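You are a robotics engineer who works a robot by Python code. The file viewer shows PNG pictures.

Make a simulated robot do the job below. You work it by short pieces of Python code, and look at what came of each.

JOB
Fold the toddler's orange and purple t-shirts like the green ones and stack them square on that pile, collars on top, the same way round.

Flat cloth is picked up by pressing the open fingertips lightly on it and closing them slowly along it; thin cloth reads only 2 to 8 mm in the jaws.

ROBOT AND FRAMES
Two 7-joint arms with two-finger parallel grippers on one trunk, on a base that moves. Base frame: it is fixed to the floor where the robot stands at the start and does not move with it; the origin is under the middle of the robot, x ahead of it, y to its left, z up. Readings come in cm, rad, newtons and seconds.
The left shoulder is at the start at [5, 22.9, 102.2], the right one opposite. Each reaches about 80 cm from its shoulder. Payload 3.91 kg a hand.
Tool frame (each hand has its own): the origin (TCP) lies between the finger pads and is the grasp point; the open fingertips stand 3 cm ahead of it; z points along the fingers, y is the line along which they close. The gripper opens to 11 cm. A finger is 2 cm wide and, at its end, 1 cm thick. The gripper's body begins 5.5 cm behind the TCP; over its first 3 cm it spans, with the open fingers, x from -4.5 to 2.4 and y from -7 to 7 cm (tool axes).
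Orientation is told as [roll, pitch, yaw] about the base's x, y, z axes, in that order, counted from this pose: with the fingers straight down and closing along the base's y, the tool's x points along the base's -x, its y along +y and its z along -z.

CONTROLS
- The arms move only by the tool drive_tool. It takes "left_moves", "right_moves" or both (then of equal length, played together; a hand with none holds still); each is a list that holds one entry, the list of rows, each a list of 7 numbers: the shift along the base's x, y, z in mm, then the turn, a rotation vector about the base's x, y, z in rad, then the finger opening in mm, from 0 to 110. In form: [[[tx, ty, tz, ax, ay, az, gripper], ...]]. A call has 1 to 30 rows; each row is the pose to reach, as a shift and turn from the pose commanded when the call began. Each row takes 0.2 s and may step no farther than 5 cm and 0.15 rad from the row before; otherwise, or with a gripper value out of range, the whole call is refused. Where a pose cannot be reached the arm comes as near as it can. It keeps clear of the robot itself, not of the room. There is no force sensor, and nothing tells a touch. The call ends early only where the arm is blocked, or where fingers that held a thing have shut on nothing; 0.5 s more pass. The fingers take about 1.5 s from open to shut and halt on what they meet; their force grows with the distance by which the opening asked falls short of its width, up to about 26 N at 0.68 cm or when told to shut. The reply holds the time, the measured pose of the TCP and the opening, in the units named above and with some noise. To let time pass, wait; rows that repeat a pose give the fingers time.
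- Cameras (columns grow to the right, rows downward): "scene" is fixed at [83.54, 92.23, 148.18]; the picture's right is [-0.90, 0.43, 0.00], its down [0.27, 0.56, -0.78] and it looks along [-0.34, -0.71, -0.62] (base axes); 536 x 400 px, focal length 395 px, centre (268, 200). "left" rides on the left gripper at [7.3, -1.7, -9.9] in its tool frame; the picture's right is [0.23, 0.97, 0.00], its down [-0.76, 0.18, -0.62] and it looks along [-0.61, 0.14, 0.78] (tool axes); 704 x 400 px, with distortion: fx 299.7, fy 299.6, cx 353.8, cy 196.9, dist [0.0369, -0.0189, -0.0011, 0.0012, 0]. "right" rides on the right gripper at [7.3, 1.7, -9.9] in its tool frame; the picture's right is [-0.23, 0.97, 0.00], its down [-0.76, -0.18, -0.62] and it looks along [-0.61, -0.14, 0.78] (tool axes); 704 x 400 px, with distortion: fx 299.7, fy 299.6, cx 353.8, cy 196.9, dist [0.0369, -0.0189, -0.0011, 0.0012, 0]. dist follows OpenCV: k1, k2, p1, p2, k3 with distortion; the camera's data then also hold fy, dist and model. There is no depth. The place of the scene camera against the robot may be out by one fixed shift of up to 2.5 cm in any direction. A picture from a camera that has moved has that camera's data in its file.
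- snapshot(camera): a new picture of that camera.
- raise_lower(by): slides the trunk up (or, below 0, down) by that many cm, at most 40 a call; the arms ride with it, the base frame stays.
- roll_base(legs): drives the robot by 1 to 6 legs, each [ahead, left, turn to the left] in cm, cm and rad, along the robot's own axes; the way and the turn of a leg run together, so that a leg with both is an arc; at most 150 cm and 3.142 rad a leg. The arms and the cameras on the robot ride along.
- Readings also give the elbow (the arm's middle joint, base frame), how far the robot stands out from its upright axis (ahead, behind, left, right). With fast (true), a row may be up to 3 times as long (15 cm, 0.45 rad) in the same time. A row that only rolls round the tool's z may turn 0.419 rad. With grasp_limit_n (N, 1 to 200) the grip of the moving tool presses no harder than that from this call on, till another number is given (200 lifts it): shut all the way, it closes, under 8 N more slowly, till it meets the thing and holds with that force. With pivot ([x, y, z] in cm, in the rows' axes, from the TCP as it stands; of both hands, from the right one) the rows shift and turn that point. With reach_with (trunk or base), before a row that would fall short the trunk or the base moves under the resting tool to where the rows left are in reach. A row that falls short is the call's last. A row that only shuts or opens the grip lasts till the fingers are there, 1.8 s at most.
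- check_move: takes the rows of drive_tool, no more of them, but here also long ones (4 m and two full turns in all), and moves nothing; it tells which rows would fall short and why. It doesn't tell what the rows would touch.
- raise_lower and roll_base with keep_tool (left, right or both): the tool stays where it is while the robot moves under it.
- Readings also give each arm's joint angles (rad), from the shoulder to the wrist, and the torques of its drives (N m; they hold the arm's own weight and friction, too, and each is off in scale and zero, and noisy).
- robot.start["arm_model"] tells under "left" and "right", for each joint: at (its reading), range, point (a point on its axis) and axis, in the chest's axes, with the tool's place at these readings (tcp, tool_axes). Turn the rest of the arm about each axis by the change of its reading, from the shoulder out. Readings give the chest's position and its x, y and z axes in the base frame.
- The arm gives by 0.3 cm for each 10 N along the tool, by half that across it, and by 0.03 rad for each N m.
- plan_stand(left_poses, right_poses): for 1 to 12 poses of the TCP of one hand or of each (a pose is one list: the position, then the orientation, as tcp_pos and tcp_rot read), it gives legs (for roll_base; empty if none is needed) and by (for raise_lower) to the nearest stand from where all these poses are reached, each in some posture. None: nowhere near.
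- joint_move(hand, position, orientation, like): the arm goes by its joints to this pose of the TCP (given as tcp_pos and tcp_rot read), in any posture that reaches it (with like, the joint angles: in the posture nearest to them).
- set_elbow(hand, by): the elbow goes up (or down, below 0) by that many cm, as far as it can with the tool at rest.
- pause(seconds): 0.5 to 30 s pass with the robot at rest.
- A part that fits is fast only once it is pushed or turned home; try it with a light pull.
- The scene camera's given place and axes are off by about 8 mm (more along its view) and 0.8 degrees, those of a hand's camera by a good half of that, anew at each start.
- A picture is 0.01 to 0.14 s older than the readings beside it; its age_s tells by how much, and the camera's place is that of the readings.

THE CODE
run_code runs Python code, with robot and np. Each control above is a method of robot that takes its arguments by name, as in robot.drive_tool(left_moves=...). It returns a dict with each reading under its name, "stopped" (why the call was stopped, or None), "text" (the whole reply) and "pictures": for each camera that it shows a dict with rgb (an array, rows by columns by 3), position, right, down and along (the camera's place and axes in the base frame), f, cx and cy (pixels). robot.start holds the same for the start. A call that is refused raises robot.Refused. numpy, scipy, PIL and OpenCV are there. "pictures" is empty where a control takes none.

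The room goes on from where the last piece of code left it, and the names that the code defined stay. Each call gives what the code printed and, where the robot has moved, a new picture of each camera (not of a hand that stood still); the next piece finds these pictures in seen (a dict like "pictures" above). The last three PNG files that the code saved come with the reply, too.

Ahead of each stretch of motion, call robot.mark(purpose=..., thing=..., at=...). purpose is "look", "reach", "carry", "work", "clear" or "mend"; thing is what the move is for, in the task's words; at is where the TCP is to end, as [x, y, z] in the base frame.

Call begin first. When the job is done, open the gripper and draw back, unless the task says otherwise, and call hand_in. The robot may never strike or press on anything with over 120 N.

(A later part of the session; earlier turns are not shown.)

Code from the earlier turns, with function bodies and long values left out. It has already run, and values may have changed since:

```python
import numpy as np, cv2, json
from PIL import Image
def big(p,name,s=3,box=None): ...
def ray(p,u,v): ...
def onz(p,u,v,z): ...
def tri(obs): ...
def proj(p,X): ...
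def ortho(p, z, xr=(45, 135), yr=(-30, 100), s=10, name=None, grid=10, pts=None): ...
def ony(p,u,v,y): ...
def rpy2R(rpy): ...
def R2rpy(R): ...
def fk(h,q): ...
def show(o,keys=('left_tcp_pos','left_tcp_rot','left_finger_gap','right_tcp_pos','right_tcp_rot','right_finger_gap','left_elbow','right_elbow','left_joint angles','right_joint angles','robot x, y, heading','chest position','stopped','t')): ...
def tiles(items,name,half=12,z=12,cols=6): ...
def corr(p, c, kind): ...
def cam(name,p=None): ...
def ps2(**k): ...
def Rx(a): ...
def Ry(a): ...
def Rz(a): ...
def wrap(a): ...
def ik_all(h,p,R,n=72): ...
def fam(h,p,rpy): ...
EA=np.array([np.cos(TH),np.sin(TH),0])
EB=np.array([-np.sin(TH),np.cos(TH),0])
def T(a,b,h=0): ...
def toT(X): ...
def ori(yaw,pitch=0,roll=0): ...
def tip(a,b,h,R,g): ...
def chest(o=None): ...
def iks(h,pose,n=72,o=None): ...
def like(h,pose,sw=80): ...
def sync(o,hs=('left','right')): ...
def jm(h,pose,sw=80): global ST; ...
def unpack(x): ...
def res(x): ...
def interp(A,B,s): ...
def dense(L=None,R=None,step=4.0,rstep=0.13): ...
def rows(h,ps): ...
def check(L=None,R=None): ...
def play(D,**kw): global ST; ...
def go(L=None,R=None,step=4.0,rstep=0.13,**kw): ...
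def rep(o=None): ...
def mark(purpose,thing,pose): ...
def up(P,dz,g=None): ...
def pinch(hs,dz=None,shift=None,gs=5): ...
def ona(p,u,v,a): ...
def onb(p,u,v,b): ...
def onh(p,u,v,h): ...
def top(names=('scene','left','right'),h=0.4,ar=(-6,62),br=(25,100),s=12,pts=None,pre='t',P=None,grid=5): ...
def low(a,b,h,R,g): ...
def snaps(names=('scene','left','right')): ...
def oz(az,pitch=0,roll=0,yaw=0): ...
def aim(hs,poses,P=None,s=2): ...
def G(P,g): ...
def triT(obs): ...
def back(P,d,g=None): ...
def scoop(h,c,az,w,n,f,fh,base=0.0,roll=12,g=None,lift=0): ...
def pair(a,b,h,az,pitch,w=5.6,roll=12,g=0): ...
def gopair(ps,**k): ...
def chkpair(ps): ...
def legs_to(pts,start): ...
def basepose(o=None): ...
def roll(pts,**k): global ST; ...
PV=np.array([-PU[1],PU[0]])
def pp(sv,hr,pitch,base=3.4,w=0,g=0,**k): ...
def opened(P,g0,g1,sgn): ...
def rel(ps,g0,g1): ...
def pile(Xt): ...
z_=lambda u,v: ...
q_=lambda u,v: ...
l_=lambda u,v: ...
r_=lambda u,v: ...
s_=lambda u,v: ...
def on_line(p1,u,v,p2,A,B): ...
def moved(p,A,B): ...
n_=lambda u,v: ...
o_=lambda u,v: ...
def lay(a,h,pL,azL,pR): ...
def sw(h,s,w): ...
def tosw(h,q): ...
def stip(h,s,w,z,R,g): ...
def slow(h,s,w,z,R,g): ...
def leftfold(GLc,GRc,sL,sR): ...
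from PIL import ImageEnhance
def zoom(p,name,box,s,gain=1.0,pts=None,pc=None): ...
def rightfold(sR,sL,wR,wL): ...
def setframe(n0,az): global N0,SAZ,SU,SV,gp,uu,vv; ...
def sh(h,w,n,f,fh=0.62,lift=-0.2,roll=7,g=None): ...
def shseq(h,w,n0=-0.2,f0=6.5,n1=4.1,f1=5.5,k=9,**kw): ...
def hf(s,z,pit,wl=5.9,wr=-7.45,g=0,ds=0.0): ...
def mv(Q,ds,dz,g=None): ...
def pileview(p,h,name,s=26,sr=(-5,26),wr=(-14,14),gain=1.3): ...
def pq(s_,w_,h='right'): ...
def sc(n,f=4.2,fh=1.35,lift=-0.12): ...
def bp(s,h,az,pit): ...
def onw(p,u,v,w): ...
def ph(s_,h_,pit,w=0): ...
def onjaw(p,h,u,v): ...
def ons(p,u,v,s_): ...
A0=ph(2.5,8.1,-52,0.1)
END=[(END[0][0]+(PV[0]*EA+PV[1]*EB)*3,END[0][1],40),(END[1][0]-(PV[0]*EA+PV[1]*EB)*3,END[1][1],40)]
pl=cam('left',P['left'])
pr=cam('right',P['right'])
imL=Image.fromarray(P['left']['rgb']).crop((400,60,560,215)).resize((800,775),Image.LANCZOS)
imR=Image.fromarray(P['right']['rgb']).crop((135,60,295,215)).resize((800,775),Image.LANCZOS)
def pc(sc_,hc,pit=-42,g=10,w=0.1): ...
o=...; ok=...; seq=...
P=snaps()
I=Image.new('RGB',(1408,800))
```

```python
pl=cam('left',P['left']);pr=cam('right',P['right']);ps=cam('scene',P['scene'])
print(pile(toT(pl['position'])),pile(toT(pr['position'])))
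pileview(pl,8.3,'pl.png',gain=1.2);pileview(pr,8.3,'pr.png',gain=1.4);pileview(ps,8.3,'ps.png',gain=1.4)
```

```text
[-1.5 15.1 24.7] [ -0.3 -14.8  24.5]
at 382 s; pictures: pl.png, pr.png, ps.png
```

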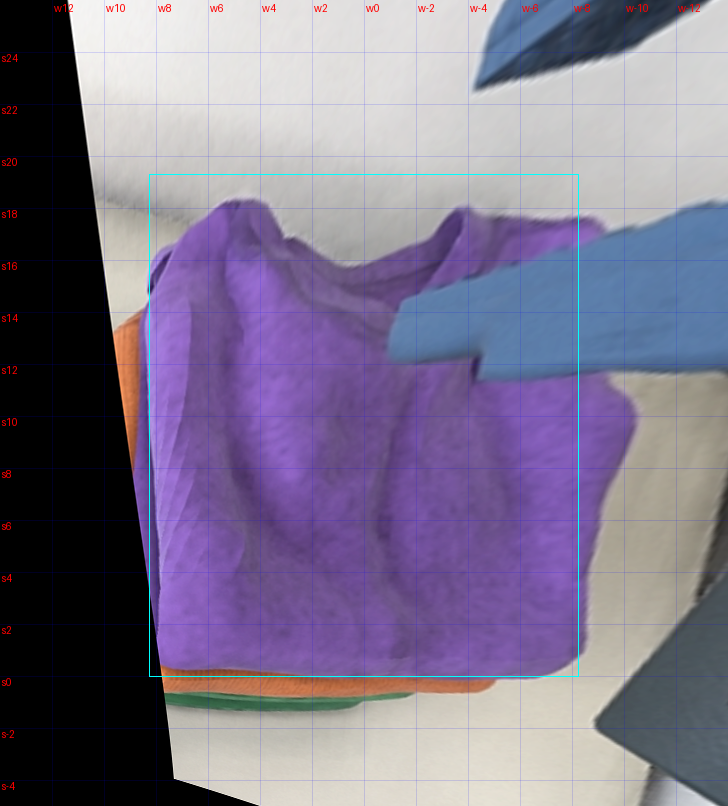

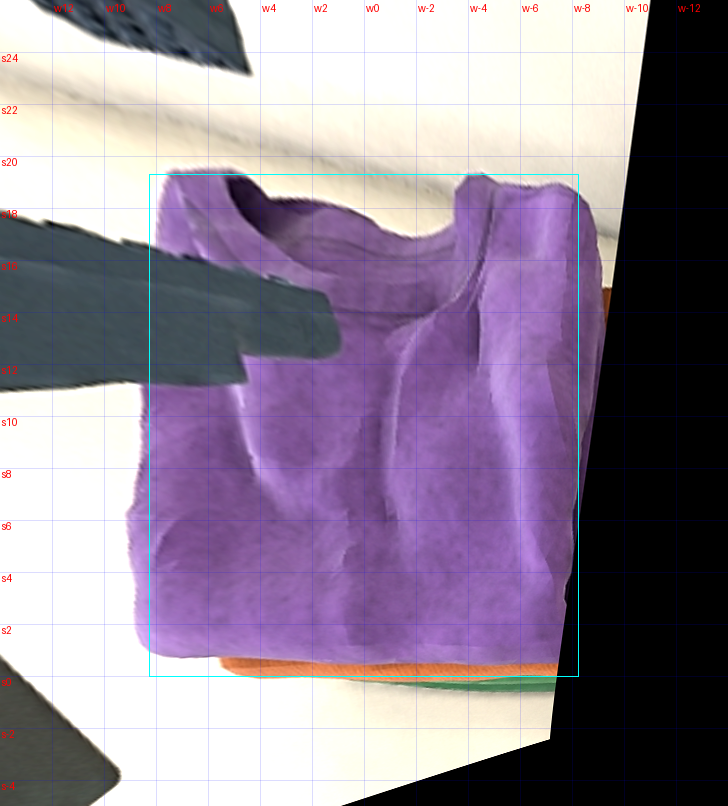

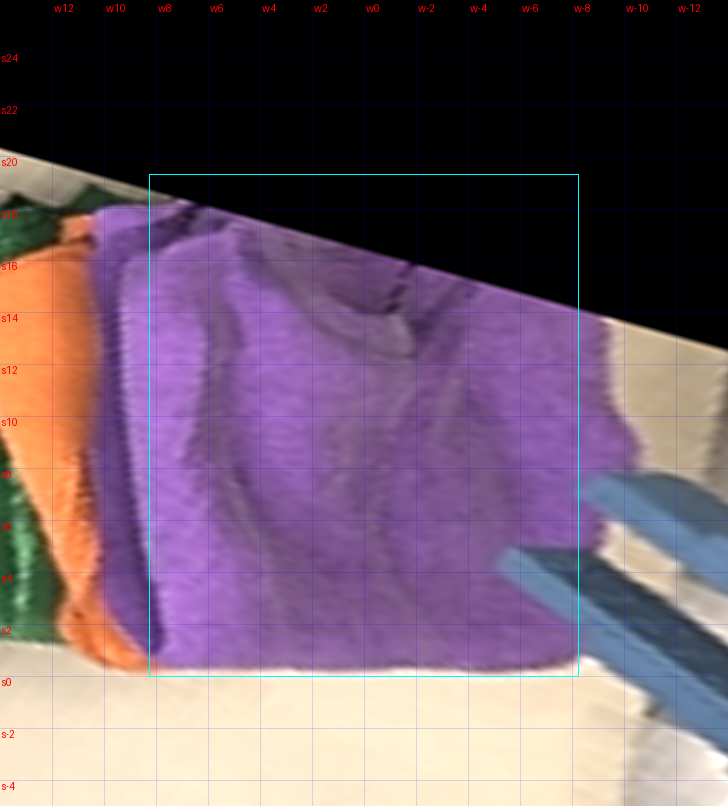

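```python
PV3=PV[0]*EA+PV[1]*EB
END=pp(-13,21,-24,base=0,g=70);END=[(END[0][0]+PV3*6,END[0][1],70),(END[1][0]-PV3*4,END[1][1],70)]
o=check([END[0]],[END[1]])
if 'every row' in o['text']:
    mark('clear','stack of t-shirts',END[1])
    gopair([END],step=4)
P=snaps();rep()
big(P['scene'],'s.png',2)
I=Image.new('RGB',(1408,800));I.paste(Image.fromarray(P['left']['rgb']).crop((330,0,565,267)).resize((704,800),Image.LANCZOS),(0,0));I.paste(Image.fromarray(P['right']['rgb']).crop((130,0,365,267)).resize((704,800),Image.LANCZOS),(704,0));ImageEnhance.Brightness(I).enhance(1.25).save('z.png')
```

```text
every row is in reach
left tip [20.94 33.19 21.06] err [ 0.04 -0.06 -0.06] [ 0.    -0.002 -0.001] gap 6.99 elb [-0. 63. 39.] q [ 1.84  0.64 -1.59  2.02  1.41 -1.38  0.  ] tq [11.85, -0.28, 5.71, -1.83, -0.3, 0.13, -0.1]
right tip [26.59 12.63 21.39] err [-0.   -0.1   0.01] [ 0.    -0.005  0.   ] gap 6.99 elb [  5. -20.  45.] q [ 2.18  0.77 -2.04  1.94  1.71 -1.   -0.52] tq [10.83, -2.33, 6.15, -2.16, -0.15, 0.25, -0.08]
t 383.8 chest [30.36, 3.21, 118.47] None
at 384 s; pictures: scene, right, left, s.png, z.png
```

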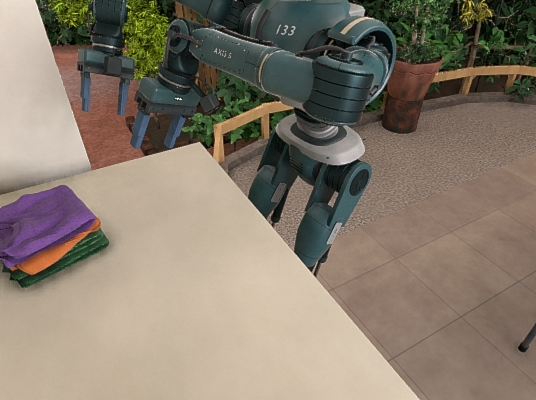

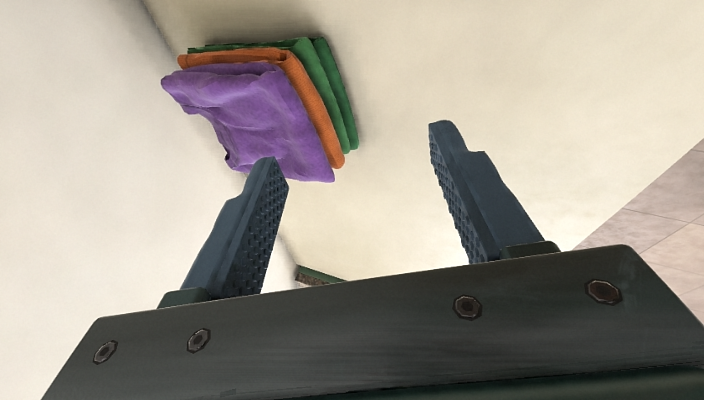

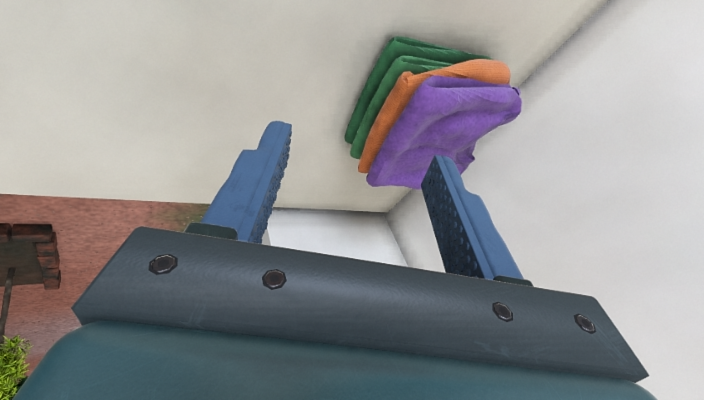

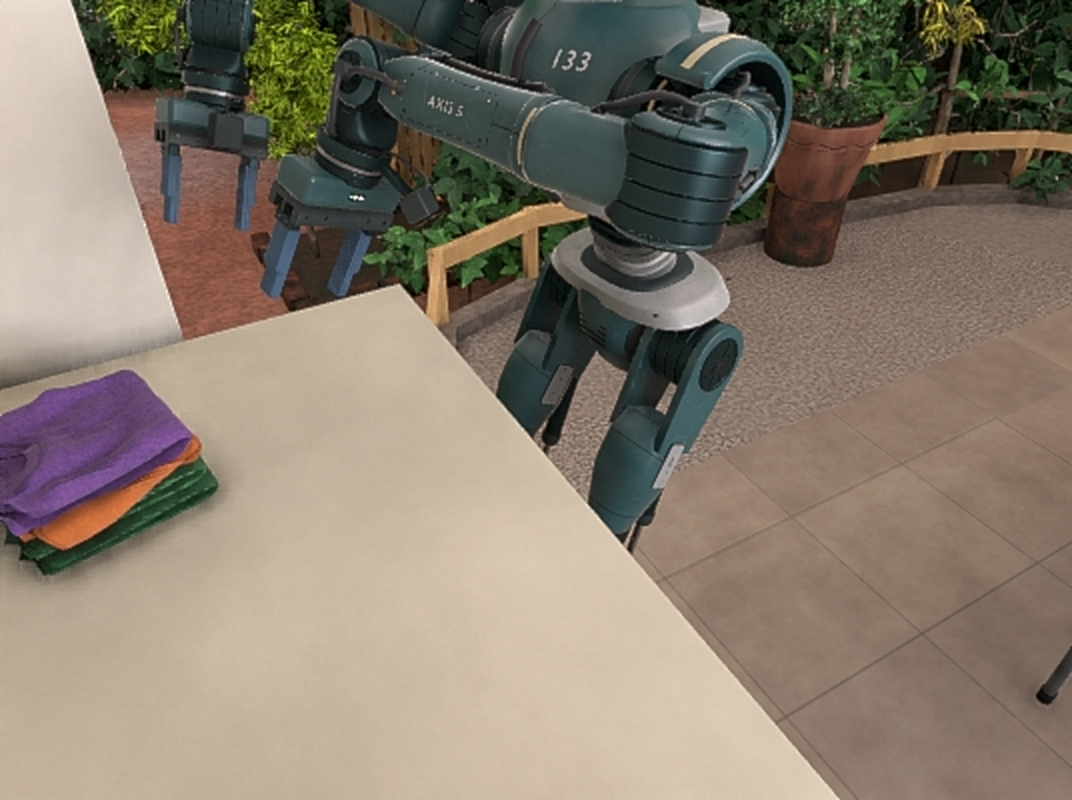

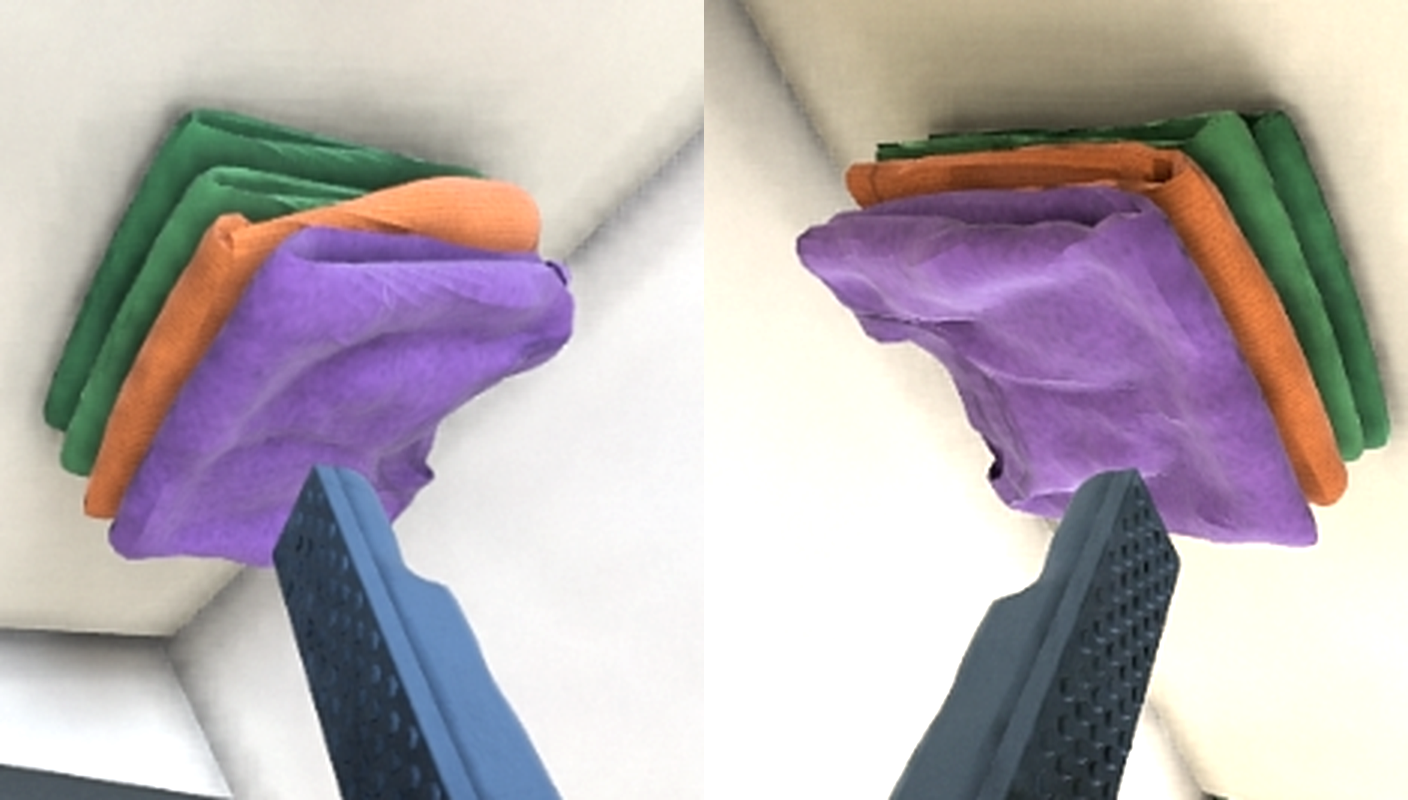

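Request:
hand_in()

```text
Handed in.
```

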